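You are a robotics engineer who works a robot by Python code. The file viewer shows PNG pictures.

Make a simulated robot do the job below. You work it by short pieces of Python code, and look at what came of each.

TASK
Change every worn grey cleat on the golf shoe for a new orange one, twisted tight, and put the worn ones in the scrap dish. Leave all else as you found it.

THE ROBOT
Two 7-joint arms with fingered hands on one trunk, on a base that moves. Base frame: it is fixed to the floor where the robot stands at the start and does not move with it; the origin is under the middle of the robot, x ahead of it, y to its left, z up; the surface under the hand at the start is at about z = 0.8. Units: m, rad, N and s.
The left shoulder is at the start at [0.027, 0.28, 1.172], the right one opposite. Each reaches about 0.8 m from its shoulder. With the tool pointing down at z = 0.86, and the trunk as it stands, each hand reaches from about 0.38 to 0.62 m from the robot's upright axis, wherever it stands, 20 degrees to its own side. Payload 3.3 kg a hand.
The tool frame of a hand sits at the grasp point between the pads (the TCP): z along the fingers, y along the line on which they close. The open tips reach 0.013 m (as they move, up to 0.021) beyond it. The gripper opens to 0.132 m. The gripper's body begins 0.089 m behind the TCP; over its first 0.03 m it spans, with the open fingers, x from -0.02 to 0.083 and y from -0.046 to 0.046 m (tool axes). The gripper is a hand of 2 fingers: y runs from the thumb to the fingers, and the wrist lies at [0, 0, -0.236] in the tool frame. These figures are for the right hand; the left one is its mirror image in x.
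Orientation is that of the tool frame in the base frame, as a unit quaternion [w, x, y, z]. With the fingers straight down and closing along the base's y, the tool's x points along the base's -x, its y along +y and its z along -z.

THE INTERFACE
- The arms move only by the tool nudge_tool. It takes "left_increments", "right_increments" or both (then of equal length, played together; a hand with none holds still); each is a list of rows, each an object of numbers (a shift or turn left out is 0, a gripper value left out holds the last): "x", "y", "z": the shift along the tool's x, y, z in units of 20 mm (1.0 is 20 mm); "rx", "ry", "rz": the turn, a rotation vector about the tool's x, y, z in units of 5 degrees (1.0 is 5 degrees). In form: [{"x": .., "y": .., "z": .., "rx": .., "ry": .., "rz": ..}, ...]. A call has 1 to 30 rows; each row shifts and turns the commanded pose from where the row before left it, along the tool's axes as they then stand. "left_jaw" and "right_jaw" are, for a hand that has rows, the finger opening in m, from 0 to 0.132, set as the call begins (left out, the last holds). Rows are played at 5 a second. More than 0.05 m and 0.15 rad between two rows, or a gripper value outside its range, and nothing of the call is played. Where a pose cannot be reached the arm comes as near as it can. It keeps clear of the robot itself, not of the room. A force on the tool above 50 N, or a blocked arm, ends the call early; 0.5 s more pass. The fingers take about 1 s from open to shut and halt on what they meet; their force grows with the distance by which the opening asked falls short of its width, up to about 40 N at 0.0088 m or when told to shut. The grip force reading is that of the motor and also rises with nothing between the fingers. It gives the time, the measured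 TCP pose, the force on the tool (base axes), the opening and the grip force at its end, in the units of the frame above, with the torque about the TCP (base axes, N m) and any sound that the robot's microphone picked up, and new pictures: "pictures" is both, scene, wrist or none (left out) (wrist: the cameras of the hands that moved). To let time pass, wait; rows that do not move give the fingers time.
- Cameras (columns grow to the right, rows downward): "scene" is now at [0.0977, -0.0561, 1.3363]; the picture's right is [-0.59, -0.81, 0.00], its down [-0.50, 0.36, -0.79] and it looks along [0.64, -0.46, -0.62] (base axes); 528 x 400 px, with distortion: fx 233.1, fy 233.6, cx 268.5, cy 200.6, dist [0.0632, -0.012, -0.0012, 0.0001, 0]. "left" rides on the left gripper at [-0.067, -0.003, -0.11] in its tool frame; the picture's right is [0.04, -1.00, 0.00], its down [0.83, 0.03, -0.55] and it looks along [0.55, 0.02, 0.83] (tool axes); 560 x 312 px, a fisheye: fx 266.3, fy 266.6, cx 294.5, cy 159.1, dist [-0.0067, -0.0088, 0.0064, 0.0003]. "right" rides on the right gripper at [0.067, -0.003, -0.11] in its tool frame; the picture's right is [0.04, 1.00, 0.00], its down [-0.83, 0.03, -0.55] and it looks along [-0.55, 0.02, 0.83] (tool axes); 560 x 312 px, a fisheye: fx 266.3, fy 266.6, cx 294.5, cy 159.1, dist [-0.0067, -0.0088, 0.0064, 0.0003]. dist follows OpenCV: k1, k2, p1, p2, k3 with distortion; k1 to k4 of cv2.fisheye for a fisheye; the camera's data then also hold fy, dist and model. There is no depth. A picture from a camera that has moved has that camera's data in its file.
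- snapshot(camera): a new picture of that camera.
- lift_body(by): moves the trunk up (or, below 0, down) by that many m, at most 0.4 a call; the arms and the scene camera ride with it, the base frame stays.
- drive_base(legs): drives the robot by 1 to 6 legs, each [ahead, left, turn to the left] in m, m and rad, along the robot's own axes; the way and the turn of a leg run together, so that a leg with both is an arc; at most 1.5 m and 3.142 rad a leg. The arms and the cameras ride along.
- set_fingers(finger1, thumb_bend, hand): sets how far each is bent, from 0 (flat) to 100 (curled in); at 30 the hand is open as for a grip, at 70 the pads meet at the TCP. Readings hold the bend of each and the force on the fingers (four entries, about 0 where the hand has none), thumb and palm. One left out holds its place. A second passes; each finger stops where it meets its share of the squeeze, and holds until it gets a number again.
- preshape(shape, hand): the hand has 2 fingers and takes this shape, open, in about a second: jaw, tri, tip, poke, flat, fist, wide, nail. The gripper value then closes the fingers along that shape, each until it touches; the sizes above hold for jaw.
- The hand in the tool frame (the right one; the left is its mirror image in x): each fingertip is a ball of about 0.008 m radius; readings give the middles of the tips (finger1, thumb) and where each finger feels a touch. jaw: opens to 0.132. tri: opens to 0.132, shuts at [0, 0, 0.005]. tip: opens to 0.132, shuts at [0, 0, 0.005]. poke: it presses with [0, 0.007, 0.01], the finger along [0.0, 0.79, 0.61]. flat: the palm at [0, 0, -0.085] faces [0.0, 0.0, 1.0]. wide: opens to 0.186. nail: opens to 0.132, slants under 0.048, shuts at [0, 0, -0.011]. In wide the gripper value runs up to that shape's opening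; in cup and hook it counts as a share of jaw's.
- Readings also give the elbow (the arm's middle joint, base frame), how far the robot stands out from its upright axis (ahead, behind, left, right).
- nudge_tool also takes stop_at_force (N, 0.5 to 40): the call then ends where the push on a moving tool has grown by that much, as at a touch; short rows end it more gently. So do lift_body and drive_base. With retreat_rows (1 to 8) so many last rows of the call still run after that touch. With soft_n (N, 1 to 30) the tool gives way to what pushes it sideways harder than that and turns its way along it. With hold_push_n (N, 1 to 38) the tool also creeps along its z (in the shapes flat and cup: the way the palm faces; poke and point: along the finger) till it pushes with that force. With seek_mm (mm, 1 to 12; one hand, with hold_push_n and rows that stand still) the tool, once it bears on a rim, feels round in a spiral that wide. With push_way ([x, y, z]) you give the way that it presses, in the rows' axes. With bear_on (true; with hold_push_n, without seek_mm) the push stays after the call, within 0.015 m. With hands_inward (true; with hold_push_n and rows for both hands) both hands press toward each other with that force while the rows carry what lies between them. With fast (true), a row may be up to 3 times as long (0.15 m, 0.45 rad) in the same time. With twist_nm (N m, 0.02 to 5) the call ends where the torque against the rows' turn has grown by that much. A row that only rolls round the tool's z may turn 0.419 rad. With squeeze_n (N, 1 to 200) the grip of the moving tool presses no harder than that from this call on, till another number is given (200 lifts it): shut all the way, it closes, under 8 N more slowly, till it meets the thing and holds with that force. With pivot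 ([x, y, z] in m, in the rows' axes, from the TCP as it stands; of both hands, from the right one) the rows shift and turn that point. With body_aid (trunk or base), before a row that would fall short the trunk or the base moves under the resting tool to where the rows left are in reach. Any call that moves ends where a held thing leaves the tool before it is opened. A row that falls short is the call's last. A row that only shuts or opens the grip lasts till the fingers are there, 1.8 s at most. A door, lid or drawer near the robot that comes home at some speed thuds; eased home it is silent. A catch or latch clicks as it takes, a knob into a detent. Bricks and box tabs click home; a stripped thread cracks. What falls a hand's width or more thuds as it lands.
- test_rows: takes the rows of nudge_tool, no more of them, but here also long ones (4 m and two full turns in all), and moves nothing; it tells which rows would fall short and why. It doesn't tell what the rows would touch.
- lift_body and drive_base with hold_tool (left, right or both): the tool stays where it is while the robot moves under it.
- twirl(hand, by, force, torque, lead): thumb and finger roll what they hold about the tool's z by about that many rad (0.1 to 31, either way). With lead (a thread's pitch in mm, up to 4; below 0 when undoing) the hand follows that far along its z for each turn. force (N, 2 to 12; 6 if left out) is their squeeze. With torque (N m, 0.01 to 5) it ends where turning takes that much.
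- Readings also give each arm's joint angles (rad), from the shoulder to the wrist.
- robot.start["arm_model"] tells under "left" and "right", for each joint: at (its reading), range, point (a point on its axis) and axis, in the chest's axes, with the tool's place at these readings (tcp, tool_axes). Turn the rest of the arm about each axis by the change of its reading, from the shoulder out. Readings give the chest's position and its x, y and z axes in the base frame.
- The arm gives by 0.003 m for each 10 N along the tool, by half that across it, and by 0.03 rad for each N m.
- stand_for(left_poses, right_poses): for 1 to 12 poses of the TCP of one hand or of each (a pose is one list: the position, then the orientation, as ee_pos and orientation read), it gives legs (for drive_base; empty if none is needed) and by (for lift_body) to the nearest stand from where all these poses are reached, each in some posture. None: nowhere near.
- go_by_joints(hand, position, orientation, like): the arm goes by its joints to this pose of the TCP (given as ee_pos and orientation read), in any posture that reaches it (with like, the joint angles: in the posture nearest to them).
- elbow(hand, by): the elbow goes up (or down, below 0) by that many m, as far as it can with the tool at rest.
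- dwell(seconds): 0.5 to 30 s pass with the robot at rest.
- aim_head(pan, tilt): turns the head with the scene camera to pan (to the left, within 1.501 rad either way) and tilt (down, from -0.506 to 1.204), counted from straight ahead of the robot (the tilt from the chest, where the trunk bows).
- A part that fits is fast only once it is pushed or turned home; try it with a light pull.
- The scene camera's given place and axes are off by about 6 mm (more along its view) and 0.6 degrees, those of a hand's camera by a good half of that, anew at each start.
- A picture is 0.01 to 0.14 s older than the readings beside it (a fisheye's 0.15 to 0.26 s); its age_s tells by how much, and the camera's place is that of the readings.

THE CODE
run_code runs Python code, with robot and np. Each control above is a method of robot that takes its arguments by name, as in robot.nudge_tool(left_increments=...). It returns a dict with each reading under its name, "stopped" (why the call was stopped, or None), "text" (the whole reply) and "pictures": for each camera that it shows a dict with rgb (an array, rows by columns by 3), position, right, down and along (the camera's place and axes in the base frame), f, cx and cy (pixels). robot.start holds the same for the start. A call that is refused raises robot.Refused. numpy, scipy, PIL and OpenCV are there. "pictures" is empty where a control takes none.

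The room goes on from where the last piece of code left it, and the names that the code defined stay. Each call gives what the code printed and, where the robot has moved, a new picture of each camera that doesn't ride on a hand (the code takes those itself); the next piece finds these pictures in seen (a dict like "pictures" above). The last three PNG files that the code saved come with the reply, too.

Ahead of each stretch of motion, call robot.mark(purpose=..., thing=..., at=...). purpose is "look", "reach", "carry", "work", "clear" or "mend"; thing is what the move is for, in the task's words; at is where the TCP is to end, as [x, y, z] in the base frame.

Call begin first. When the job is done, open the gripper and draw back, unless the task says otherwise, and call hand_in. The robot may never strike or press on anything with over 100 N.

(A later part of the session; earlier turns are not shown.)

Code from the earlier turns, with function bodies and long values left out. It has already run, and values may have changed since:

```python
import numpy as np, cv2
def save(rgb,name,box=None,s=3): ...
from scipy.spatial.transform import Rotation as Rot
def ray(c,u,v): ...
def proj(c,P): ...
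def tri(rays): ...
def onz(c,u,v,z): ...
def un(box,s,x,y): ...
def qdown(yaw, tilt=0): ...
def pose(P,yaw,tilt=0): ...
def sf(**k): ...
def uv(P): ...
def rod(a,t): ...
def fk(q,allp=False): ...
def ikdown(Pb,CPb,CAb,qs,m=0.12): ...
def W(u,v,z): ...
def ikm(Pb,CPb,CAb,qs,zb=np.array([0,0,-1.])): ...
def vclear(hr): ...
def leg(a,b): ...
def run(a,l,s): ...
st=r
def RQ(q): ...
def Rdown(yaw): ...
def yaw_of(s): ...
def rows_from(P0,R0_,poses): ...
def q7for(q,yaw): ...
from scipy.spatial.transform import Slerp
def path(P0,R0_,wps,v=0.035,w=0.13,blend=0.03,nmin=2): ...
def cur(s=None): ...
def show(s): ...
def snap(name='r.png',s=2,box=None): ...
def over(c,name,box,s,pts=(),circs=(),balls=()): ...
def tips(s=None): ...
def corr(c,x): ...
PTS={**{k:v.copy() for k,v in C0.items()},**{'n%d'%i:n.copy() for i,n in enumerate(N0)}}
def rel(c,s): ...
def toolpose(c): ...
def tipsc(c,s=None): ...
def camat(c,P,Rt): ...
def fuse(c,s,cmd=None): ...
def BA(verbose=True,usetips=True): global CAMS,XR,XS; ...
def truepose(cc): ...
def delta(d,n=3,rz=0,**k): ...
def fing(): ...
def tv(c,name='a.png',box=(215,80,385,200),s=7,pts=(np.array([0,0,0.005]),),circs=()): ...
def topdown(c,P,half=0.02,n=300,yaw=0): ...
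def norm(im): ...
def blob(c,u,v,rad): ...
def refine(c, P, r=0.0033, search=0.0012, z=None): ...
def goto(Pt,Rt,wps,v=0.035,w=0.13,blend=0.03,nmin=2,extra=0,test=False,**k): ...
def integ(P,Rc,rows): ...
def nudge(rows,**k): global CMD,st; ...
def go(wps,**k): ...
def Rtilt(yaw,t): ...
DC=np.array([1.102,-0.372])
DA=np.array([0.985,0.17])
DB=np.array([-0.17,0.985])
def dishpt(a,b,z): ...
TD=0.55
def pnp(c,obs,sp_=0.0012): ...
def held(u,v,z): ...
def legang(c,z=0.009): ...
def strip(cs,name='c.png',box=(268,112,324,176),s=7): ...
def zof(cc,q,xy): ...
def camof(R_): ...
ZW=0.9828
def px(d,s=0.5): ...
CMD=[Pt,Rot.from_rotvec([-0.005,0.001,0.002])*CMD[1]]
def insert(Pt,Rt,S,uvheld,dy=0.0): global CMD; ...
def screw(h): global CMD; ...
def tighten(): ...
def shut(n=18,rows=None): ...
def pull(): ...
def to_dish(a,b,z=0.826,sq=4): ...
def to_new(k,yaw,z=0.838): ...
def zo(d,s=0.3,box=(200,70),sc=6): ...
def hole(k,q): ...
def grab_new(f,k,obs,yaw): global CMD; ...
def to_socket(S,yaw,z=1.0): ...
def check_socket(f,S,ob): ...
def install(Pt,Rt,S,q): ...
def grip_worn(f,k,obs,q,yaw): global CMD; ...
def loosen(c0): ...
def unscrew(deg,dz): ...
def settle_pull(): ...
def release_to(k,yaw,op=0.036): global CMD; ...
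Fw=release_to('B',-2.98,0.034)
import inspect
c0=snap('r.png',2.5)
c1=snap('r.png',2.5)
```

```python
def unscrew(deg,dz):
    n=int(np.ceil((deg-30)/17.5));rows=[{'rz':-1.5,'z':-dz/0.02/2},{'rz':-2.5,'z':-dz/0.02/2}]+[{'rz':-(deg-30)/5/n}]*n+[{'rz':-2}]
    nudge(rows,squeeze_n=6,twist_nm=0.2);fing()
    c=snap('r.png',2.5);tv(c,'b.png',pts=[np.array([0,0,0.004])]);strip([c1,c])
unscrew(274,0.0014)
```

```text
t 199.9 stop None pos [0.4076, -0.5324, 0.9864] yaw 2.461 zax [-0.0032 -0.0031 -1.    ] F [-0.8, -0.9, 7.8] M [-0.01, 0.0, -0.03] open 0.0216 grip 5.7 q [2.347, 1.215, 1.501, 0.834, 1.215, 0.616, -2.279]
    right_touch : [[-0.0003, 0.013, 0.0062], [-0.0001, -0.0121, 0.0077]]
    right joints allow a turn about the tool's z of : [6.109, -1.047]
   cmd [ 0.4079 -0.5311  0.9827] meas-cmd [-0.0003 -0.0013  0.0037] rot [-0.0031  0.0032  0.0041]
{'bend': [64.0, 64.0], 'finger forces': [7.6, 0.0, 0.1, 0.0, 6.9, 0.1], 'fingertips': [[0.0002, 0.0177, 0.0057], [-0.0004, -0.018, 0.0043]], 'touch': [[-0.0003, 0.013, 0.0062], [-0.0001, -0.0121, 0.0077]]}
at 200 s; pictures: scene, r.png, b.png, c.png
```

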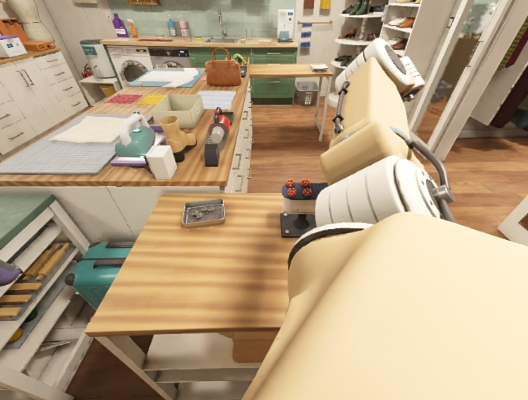

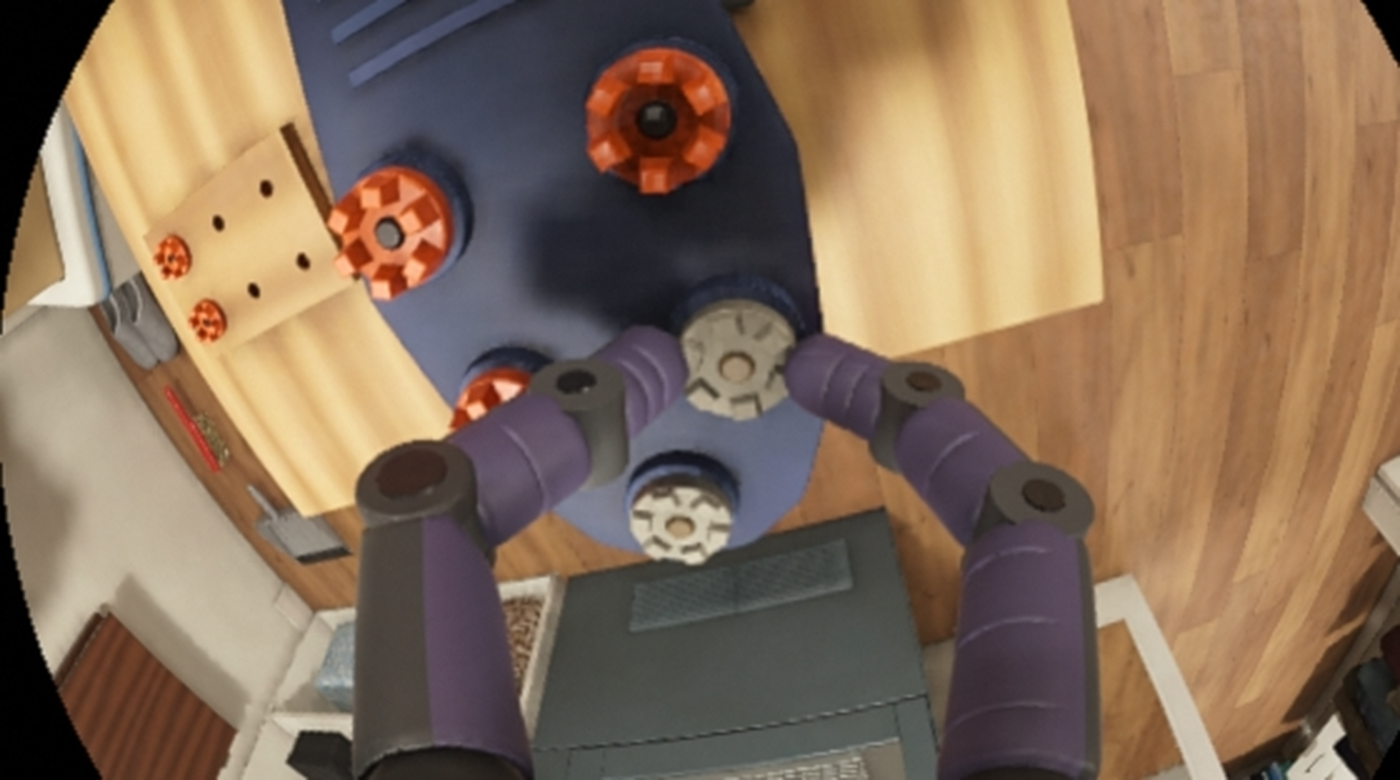

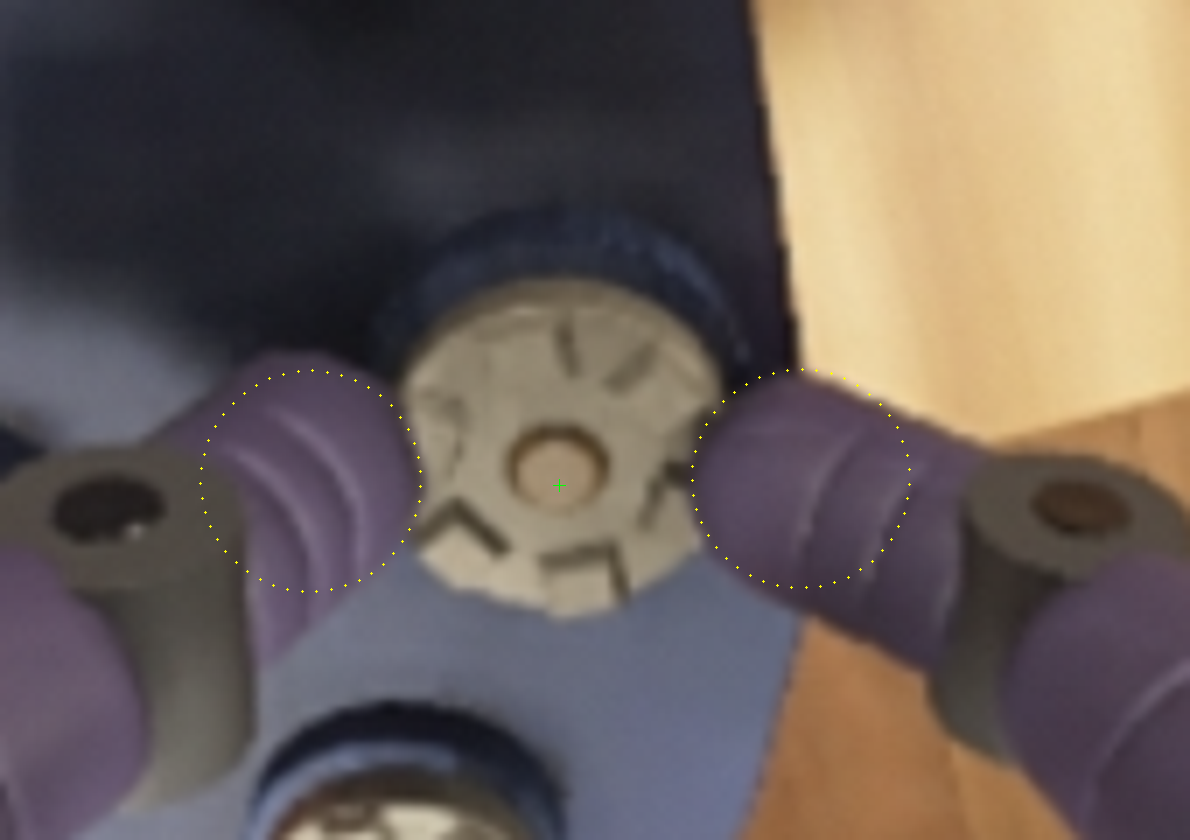

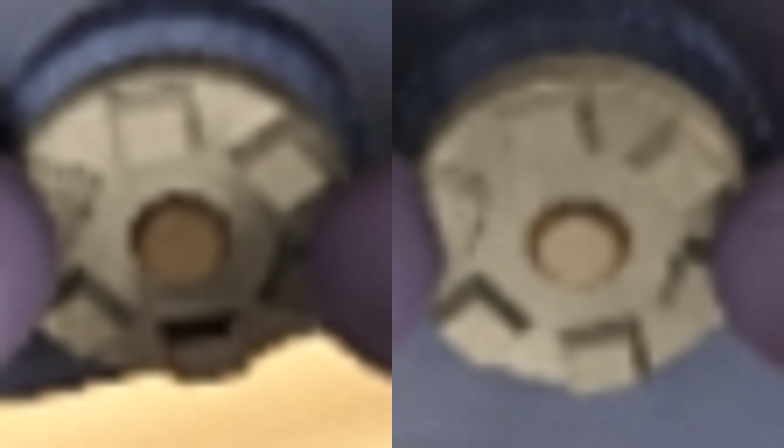

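```python
settle_pull()
```

```text
t 202.1 stop None pos [0.409, -0.5324, 0.9833] yaw 2.458 zax [-0.0007 -0.0019 -1.    ] F [-0.9, 0.5, 0.3] M [0.0, -0.03, 0.01] open 0.026 grip 0.0 q [2.321, 1.211, 1.518, 0.846, 1.21, 0.602, -2.285]
    right joints allow a turn about the tool's z of : [6.109, -1.047]
   cmd [ 0.4079 -0.5311  0.9823] meas-cmd [ 0.0011 -0.0013  0.001 ] rot [-0.0019  0.0007  0.0015]
t 203.2 stop None pos [0.4092, -0.5322, 0.9831] yaw 2.458 zax [-0.0007 -0.0019 -1.    ] F [0.7, 0.2, 0.3] M [0.01, -0.01, 0.03] open 0.0226 grip 15.2 q [2.323, 1.213, 1.518, 0.846, 1.211, 0.602, -2.285]
    left_mean force : [0.08, -0.25, 0.07]
    right_mean force : [0.08, -0.04, 0.18]
    right_touch : [[-0.0003, 0.0137, 0.0032], [0.0, -0.0123, 0.0043]]
    right joints allow a turn about the tool's z of : [6.109, -1.047]
   cmd [ 0.4079 -0.5311  0.9823] meas-cmd [ 0.0013 -0.0011  0.0008] rot [-0.0019  0.0007  0.0015]
t 204.5 stop None pos [0.4085, -0.5316, 0.9932] yaw 2.461 zax [-0.0007 -0.0019 -1.    ] F [0.0, -0.4, 0.2] M [0.0, 0.01, 0.01] open 0.0221 grip 14.8 q [2.374, 1.203, 1.463, 0.838, 1.237, 0.616, -2.269]
    right_touch : [[-0.0002, 0.0126, 0.0045], [0.0003, -0.0122, 0.0047]]
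    right joints allow a turn about the tool's z of : [6.109, -0.873]
   cmd [ 0.4079 -0.5311  0.9937] meas-cmd [ 0.0006 -0.0005 -0.0005] rot [-0.0019  0.0007  0.0041]
{'bend': [64.0, 64.0], 'finger forces': [13.8, 0.1, 0.0, 0.0, 13.8, 0.0], 'fingertips': [[-0.0007, 0.0182, 0.0038], [-0.0002, -0.0179, 0.0038]], 'touch': [[-0.0002, 0.0126, 0.0045], [0.0003, -0.0122, 0.0047]]}
at 204 s; pictures: scene, b.png, r.png, a.png
```

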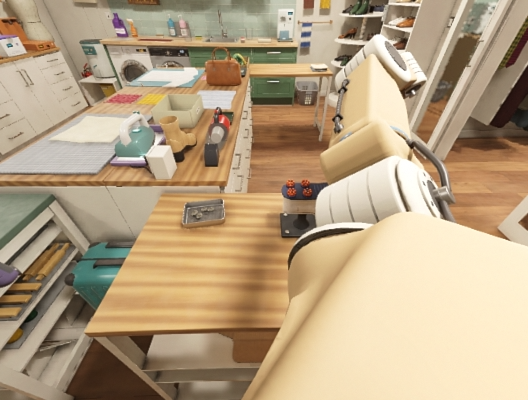

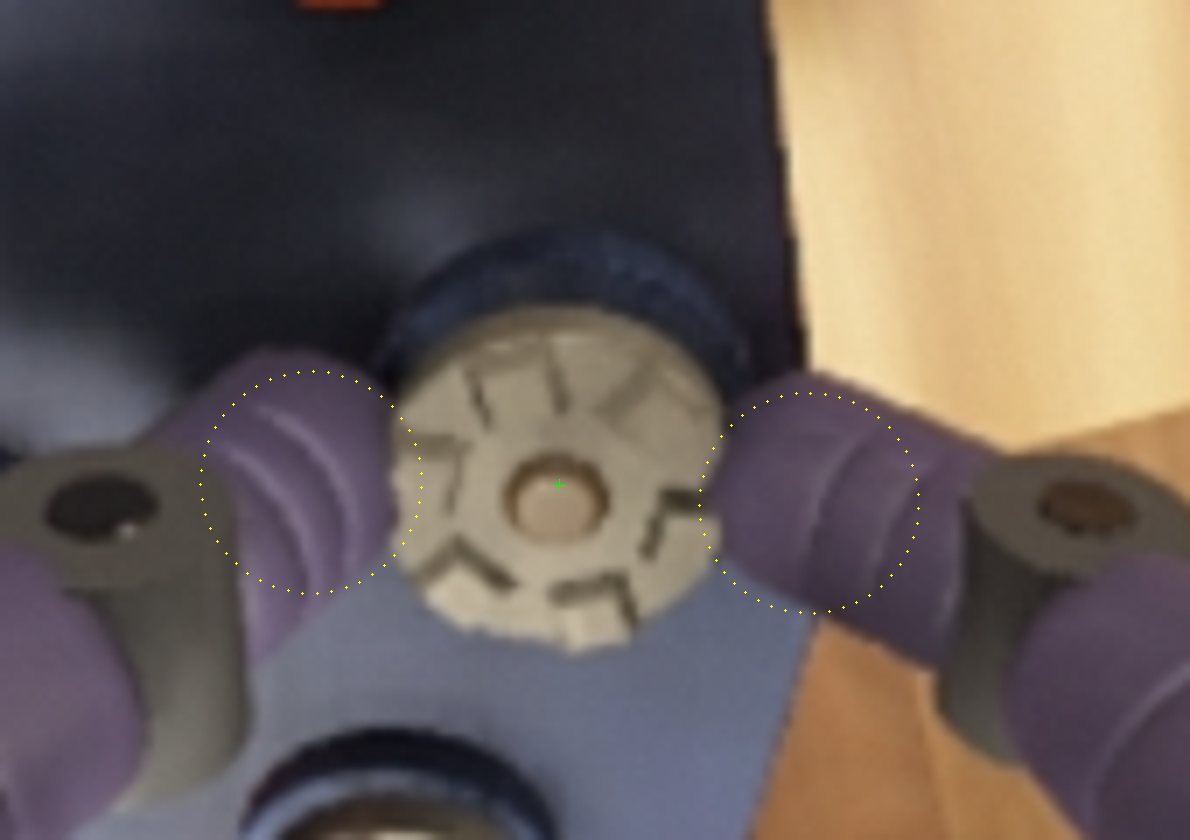

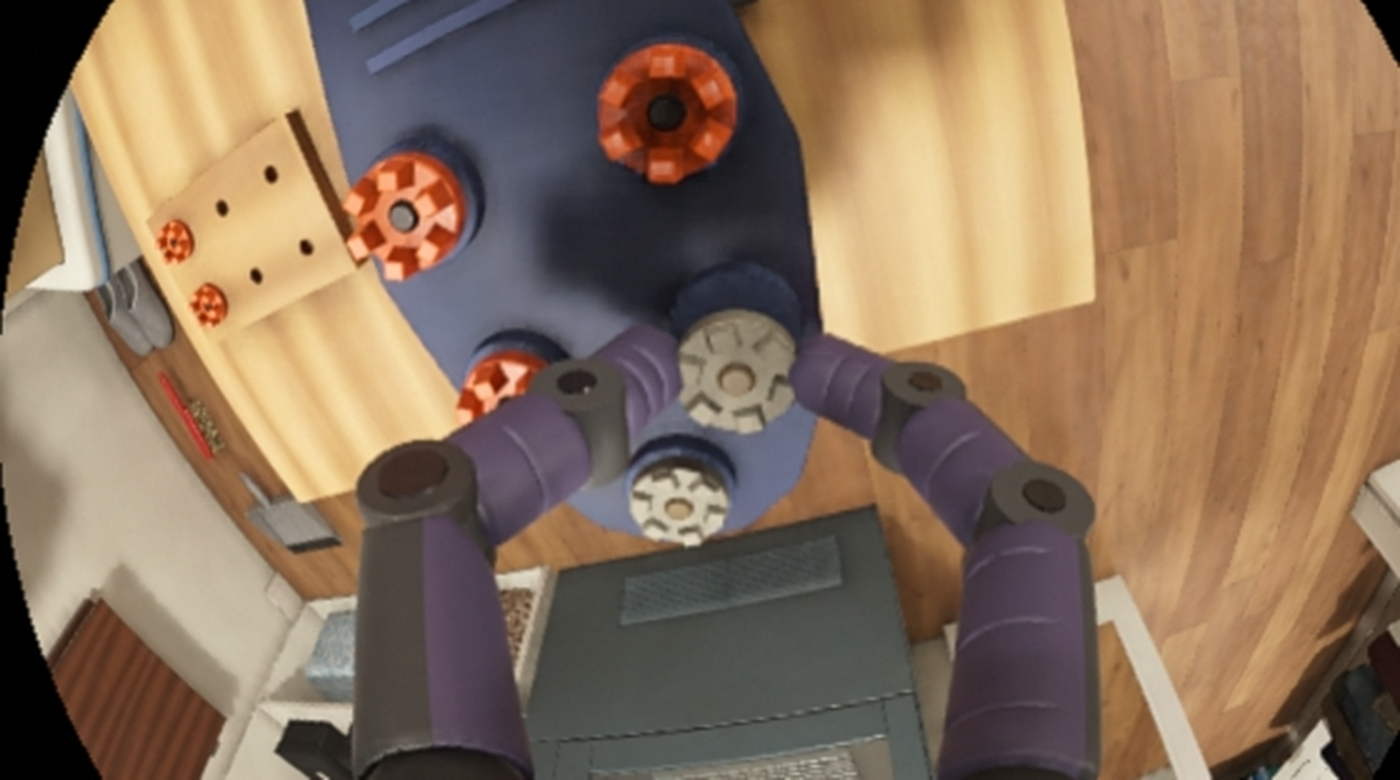

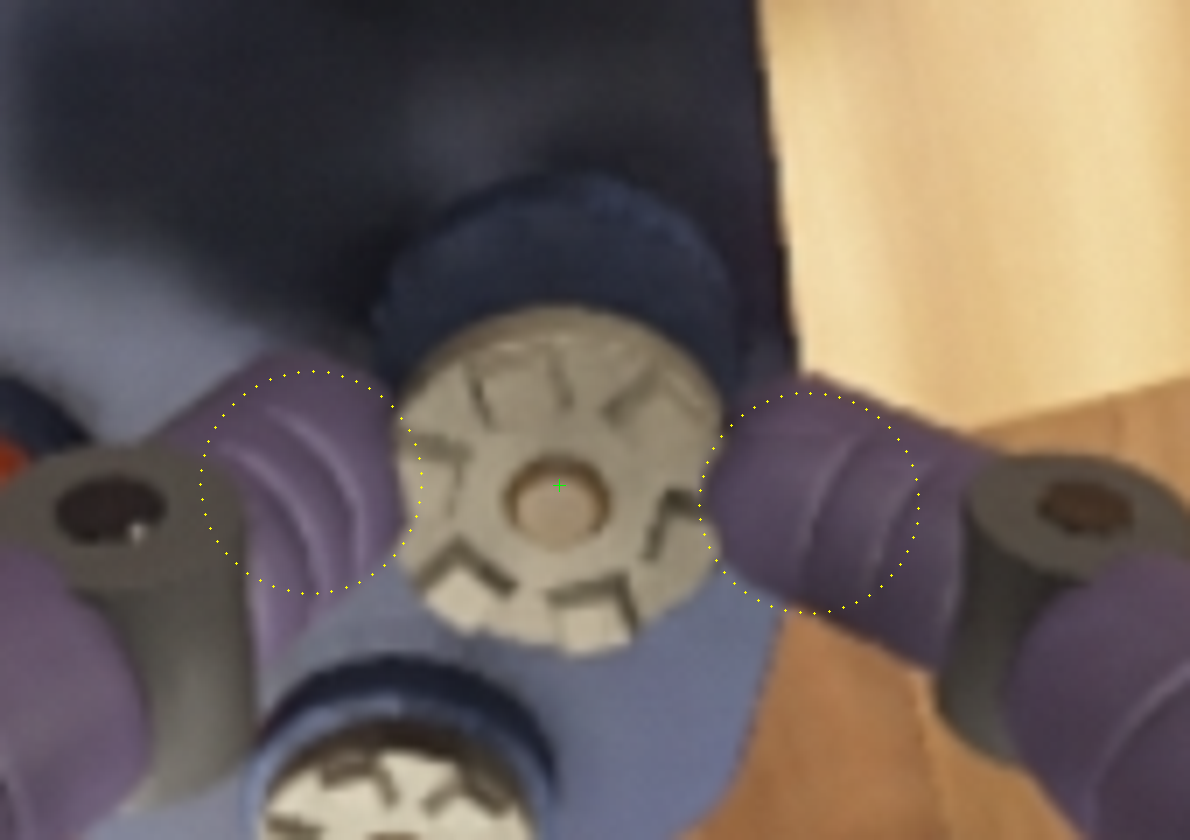

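```python
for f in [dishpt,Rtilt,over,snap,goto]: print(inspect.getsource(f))
print(TD,DC)
cs=robot.snapshot(camera='scene')['pictures']['scene']
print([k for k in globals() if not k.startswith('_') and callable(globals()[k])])
from PIL import Image
Image.fromarray(cs['rgb']).crop((170,185,240,240)).resize((1120,880),Image.BICUBIC).save('a.png')
```

```text
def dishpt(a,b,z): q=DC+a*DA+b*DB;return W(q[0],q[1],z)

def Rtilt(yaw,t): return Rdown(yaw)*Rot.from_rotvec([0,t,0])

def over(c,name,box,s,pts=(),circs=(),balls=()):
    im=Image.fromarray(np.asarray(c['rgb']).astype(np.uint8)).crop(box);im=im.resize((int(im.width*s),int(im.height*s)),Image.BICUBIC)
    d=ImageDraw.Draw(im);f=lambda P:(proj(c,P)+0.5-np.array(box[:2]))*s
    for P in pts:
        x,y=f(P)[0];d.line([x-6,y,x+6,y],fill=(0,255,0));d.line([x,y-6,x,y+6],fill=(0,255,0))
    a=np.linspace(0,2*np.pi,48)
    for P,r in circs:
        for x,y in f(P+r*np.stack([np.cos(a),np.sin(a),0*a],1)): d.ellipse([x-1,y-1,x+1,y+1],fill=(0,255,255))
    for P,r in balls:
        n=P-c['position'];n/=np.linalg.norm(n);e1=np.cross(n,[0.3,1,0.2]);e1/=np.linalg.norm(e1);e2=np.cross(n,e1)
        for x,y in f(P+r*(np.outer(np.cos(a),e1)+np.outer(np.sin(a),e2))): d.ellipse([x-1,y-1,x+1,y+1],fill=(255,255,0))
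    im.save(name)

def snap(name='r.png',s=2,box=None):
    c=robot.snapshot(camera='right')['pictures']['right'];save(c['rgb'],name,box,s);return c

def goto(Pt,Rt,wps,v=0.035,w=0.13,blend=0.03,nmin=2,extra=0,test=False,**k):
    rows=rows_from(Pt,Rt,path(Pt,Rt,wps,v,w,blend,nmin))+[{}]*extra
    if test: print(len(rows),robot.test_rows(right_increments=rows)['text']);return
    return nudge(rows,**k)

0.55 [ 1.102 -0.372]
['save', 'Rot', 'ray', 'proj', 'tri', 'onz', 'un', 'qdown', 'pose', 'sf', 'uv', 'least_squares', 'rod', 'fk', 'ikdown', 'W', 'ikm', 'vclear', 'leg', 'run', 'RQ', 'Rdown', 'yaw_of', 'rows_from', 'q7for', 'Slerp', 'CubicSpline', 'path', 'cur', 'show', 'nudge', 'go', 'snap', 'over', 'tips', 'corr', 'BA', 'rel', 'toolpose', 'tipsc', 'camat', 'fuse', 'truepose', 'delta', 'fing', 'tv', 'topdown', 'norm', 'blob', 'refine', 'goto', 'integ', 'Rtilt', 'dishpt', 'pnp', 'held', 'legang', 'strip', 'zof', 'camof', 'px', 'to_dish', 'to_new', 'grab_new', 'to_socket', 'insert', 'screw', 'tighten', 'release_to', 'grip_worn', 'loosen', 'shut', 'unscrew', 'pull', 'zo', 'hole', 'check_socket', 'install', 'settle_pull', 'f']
at 204 s; pictures: a.png
```

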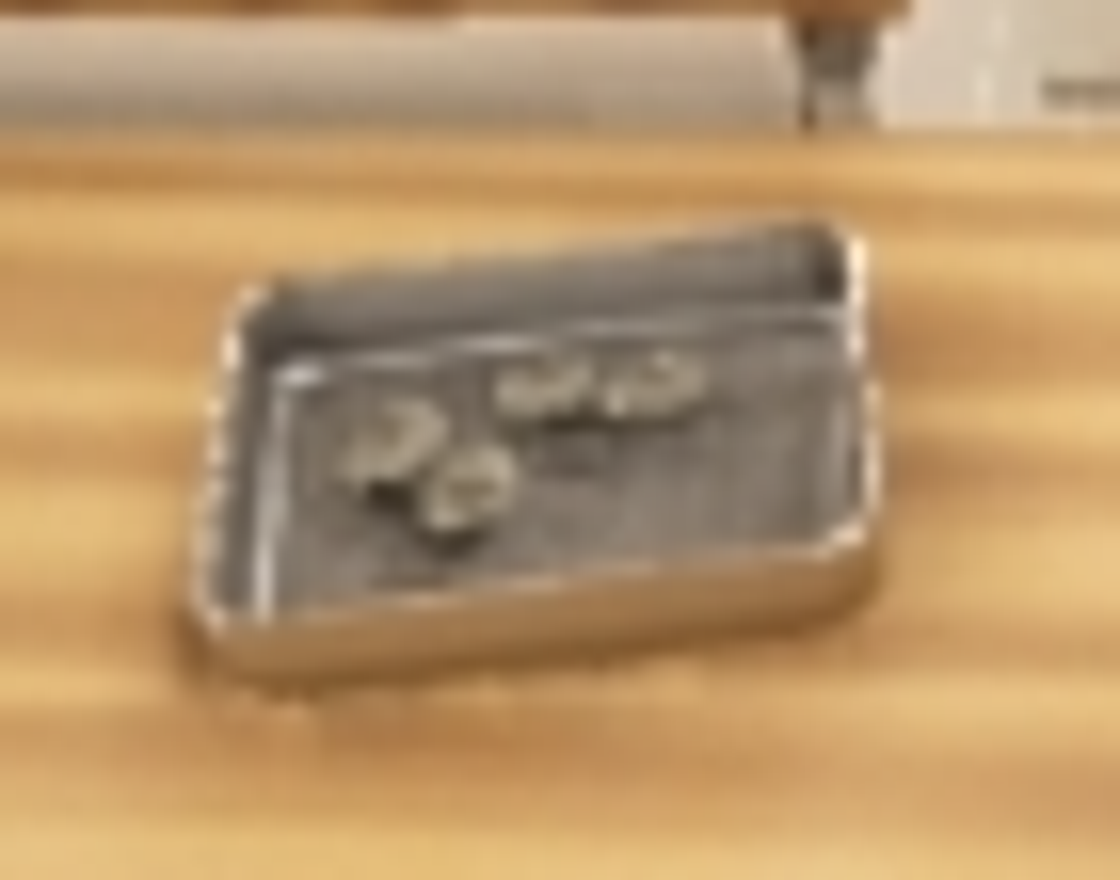

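```python
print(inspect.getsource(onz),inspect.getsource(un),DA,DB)
def dab(P): d=np.array(uv(P)[:2])-DC;return np.round([d@DA,d@DB],4)
for q in [(238,290),(858,215),(878,535),(195,640)]:
    p=un((170,185),16,*q)
    P=onz(cs,*p,0.825) if onz.__code__.co_argcount==4 else onz(cs,p,0.825)
    print(q,P,dab(P))
for q in [(395,440),(470,487),(545,388),(655,383)]:
    p=un((170,185),16,*q)
    P=onz(cs,*p,0.81) if onz.__code__.co_argcount==4 else onz(cs,p,0.81)
    print(q,P,dab(P))
Rr=Rtilt(2.0,TD);print('tool y in dish', dab(dishpt(0,0,0.8)+Rr.apply([0,1,0])),'tool z',dab(dishpt(0,0,0.8)+Rr.apply([0,0,1])),'tool x',dab(dishpt(0,0,0.8)+Rr.apply([1,0,0])))
```

```text
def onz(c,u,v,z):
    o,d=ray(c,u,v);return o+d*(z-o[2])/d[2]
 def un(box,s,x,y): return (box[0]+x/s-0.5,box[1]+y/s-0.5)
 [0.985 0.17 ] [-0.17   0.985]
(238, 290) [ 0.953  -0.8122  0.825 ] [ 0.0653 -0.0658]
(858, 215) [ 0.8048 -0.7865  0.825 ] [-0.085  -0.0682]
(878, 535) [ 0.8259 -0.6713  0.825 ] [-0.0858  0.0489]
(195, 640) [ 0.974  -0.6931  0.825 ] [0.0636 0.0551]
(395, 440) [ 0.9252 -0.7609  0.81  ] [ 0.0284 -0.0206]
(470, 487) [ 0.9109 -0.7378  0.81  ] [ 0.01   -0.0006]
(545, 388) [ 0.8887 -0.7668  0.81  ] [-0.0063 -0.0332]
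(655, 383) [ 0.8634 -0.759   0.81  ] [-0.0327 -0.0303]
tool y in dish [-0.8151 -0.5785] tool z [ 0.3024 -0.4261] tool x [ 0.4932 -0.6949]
at 204 s; pictures: none, as the robot has not moved
```

```python
ok=to_dish(-0.022,0.012,z=0.832,sq=12);print(ok)
c=snap('r.png',2.5)
for k,yaw in [('n2',1.997),('n5',1.997),('n2',1.75)]:
    tg=PTS[k].copy();tg[2]=0.83
    Rm=Slerp([0,1],Rot.concatenate([CMD[1],Rdown(yaw)]))(0.6)
    print(k,yaw,uv(tg))
    go([(CMD[0]+[0,0,0.06],CMD[1]),(W(0.83,-0.16,0.895),Rm),(np.r_[tg[:2],0.875],Rdown(yaw)),(tg,Rdown(yaw))],blend=0.025,test=True)
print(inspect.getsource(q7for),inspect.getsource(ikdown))
for i in range(6): print(i,uv(PTS['n%d'%i]))
```

```text
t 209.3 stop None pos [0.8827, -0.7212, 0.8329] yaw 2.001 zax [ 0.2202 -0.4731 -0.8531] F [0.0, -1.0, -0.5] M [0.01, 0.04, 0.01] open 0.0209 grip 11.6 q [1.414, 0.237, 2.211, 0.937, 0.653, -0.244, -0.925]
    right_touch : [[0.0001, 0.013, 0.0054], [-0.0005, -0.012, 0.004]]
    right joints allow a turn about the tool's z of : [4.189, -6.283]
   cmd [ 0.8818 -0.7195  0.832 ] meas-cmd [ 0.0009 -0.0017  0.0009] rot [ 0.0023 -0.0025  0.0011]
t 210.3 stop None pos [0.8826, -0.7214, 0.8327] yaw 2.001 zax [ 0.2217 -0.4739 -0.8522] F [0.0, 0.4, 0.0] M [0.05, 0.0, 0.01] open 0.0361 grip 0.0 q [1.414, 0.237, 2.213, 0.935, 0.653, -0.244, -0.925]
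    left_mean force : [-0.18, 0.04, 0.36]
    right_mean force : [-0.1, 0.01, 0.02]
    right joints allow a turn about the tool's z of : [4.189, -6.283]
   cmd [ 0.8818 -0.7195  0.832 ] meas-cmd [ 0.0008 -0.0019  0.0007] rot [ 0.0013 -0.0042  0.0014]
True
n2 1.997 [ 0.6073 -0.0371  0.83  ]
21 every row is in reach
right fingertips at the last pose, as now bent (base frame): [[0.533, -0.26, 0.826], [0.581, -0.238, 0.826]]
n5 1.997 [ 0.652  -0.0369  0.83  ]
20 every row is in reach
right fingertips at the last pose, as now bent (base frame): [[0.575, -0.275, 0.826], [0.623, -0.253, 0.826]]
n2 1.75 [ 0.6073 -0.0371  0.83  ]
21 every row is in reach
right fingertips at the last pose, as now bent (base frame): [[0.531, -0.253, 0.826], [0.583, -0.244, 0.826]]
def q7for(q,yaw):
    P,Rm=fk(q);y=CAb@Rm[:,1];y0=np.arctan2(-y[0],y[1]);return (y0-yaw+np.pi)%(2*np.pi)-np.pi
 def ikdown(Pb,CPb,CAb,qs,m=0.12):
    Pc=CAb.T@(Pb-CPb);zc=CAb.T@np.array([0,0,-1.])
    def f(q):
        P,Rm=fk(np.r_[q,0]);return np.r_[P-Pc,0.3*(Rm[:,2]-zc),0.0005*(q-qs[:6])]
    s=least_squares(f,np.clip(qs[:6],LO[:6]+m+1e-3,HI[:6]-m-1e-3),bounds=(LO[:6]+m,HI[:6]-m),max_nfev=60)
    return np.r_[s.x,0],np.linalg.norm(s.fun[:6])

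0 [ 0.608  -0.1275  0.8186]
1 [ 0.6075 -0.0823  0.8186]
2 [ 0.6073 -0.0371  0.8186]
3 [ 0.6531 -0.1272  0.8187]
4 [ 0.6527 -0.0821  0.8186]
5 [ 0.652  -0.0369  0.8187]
at 211 s; pictures: scene, r.png
```

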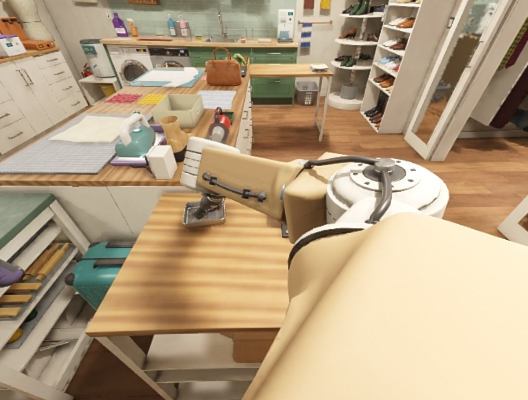

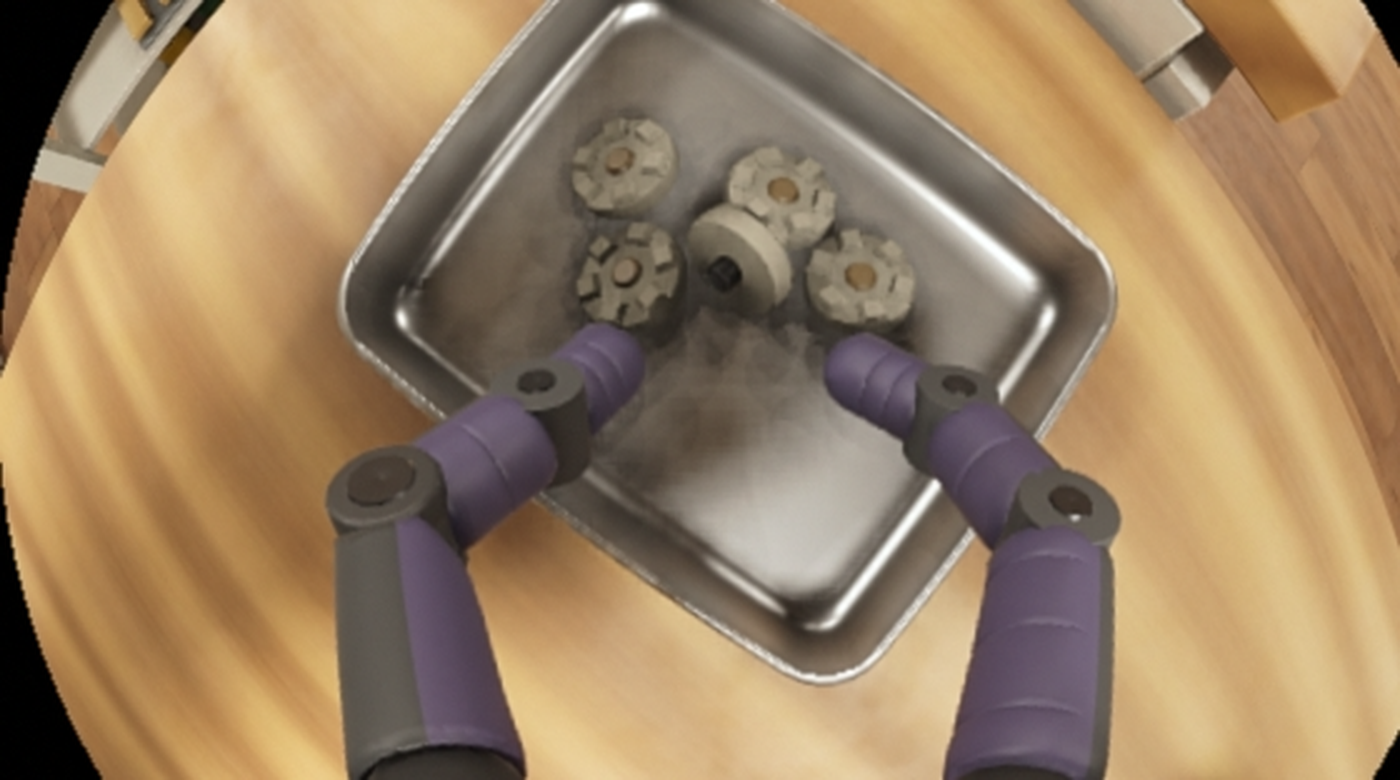

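```python
Fn=to_new('n5',1.95)
```

```text
t 215.9 stop None pos [0.5972, -0.2649, 0.8388] yaw 1.952 zax [ 0.0039 -0.005  -1.    ] F [0.2, 0.0, 0.5] M [0.02, -0.02, 0.02] open 0.0364 grip 0.0 q [1.527, 1.016, 2.37, 2.384, 1.026, -0.545, -2.855]
    left_mean force : [0.0, -0.24, 0.13]
    right_mean force : [-0.01, 0.13, 0.09]
    right joints allow a turn about the tool's z of : [5.76, -0.175]
   cmd [ 0.5975 -0.2636  0.838 ] meas-cmd [-0.0003 -0.0013  0.0008] rot [-0.005  -0.0038  0.0023]
at 216 s; pictures: scene, r.png, a.png
```

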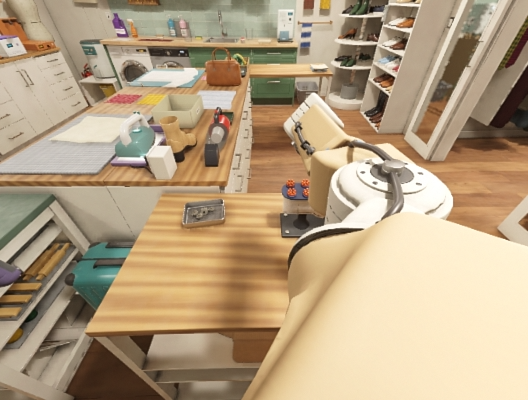

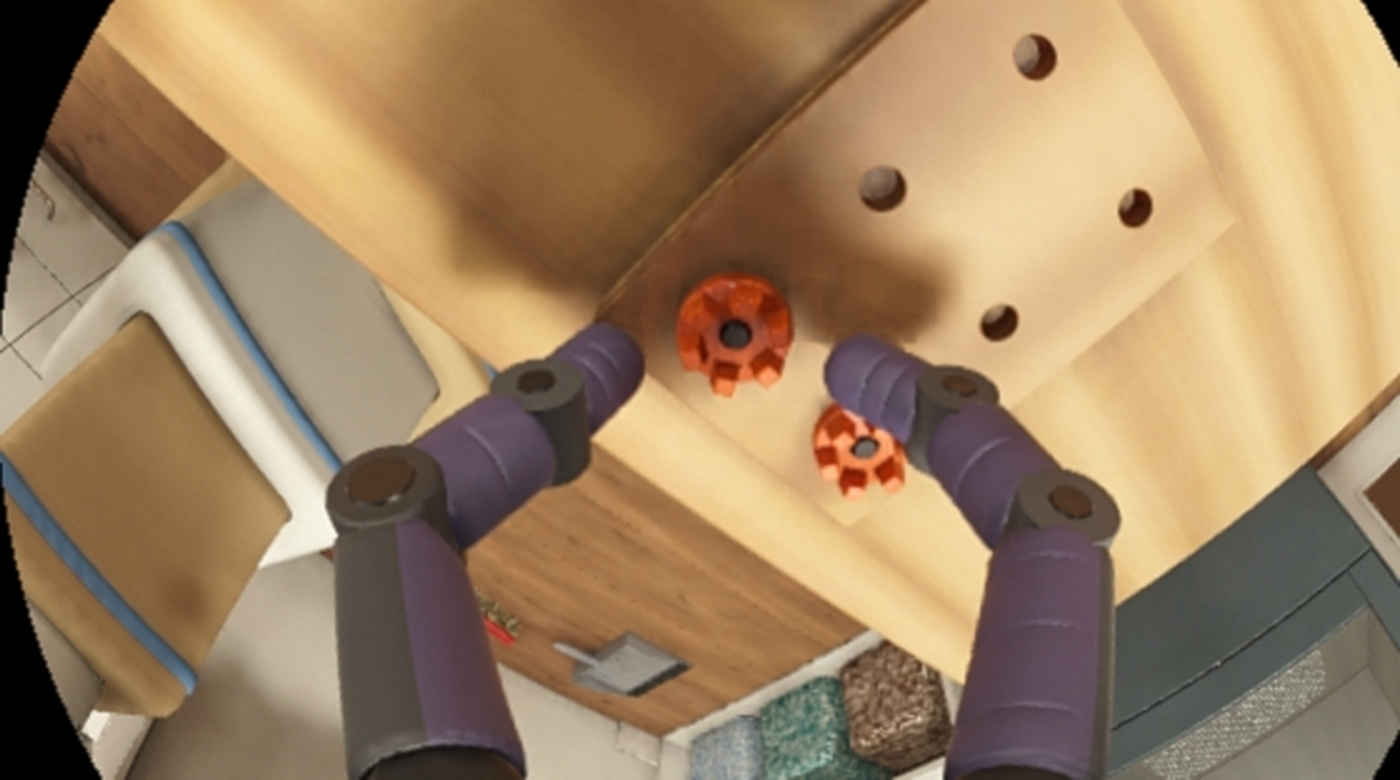

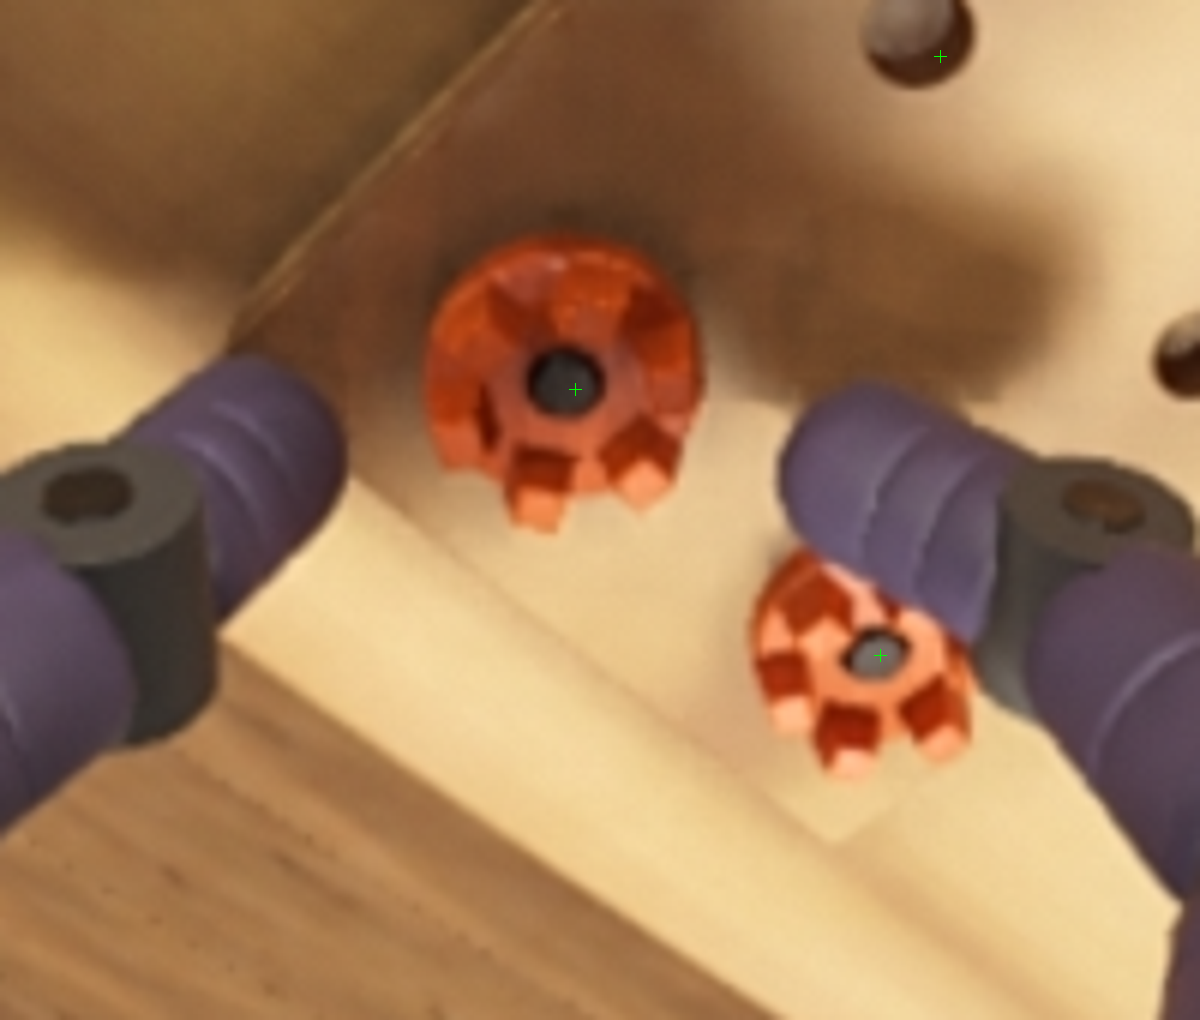

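```python
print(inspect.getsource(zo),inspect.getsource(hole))
ob=zo({'n5':(566,382)},0.2)+zo({'n2':(875,654)},0.3)+hole('n4',(882,188))+hole('n3',(1035,57))+hole('n1',(999,322))+hole('n0',(1135,207))
ok=grab_new(Fn,'n5',ob,1.82);print(ok)
```

```text
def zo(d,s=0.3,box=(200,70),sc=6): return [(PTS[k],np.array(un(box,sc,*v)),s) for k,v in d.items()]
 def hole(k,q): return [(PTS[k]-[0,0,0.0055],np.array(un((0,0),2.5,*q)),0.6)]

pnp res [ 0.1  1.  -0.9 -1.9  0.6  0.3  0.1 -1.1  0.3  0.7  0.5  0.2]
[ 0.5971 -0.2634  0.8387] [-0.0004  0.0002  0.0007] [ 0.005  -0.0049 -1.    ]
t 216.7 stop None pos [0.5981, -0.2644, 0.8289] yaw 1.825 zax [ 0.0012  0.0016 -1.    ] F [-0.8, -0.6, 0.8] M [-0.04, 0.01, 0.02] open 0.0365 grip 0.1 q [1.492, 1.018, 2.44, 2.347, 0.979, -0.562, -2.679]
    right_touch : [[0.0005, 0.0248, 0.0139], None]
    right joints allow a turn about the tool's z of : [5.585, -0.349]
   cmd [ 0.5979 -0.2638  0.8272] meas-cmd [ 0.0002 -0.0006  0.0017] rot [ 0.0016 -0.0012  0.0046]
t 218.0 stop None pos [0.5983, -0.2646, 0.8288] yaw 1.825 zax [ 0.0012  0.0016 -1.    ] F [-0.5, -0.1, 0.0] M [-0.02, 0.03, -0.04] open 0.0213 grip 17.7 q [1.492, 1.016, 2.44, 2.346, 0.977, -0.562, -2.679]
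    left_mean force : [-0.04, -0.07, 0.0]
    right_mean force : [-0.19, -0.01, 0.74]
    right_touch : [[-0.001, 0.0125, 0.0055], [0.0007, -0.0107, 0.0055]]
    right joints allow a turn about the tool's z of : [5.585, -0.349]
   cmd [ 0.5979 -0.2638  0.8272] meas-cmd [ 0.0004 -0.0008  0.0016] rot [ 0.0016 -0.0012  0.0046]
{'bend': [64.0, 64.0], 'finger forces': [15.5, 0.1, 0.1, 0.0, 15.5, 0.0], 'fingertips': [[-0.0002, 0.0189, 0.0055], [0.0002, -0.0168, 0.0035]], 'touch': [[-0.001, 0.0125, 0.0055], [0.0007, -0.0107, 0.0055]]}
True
at 218 s; pictures: scene, r.png, b.png
```

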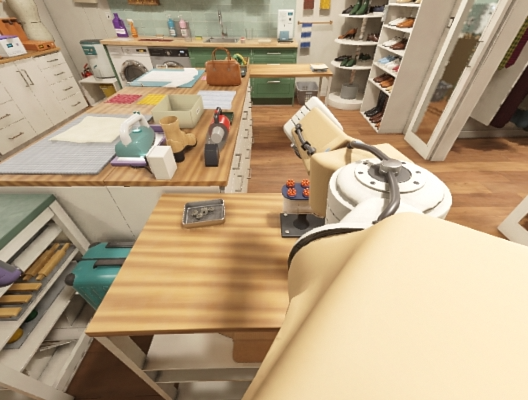

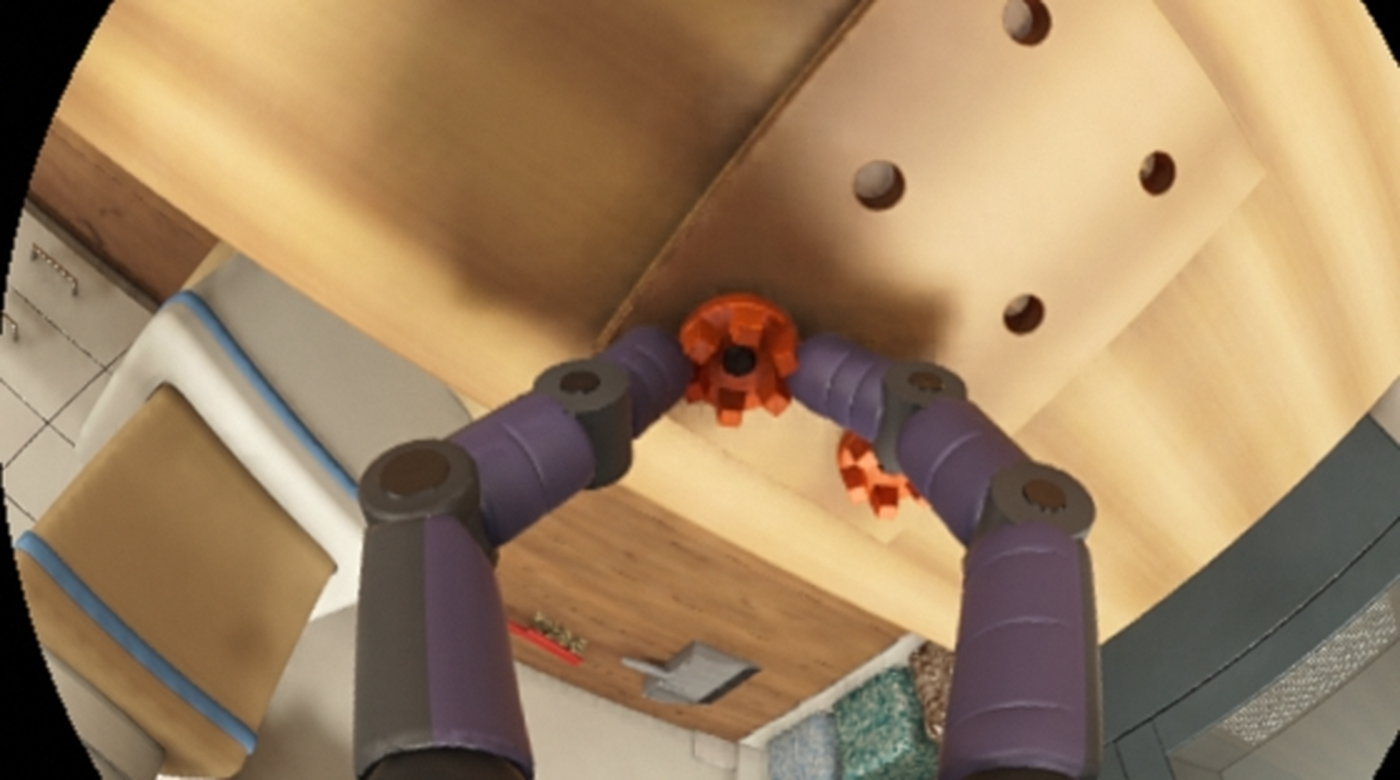

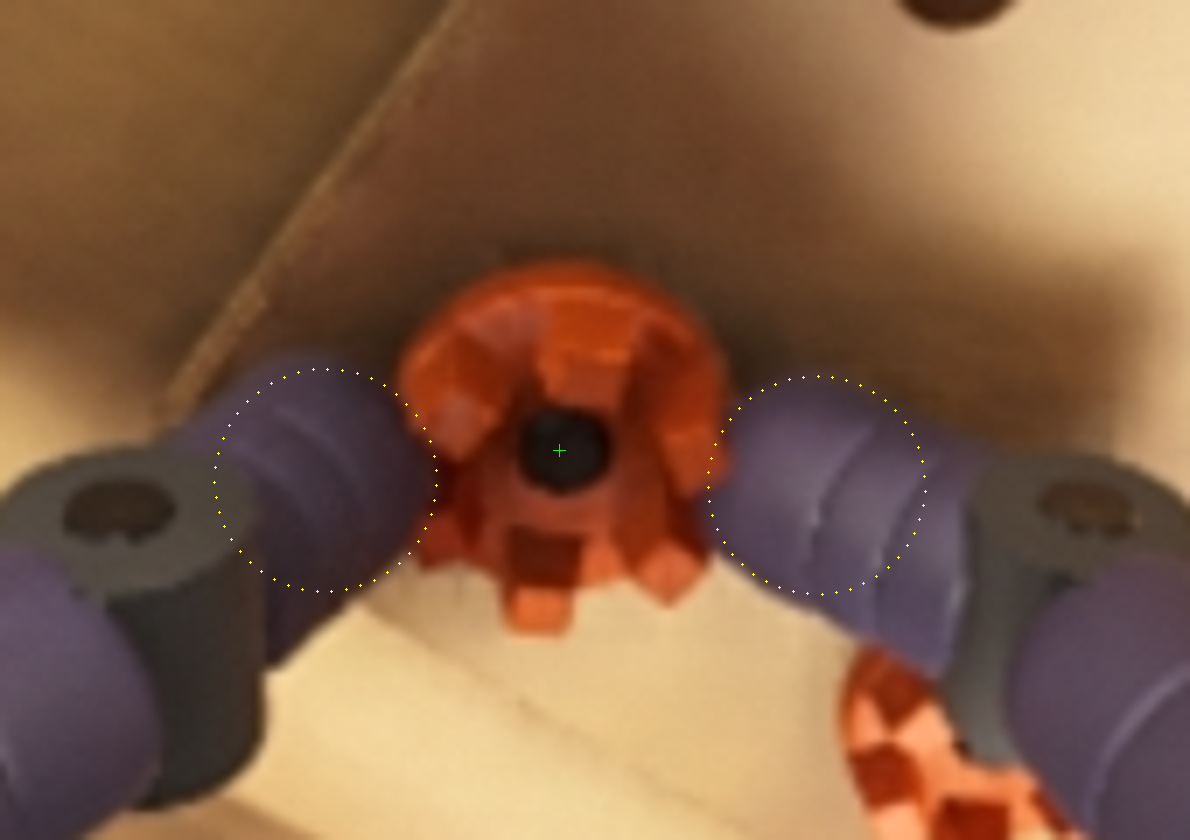

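```python
Fs=to_socket(PTS['B'],2.0)
```

```text
t 222.0 stop None pos [0.4088, -0.532, 1.0007] yaw 1.998 zax [ 0.0011  0.0017 -1.    ] F [0.2, -0.1, -0.6] M [0.0, -0.01, 0.05] open 0.0208 grip 17.9 q [2.717, 1.087, 1.557, 1.091, 0.7, 0.834, -2.232]
    left_mean force : [-0.03, 0.19, 0.01]
    right_mean force : [-0.52, -0.29, -0.26]
    right_touch : [[-0.0004, 0.013, 0.0056], [0.0001, -0.0101, 0.0051]]
    right joints allow a turn about the tool's z of : [5.585, -1.396]
   cmd [ 0.4079 -0.5311  1.    ] meas-cmd [ 0.0009 -0.0009  0.0007] rot [ 0.0017 -0.0011 -0.0017]
at 222 s; pictures: scene, r.png, a.png
```

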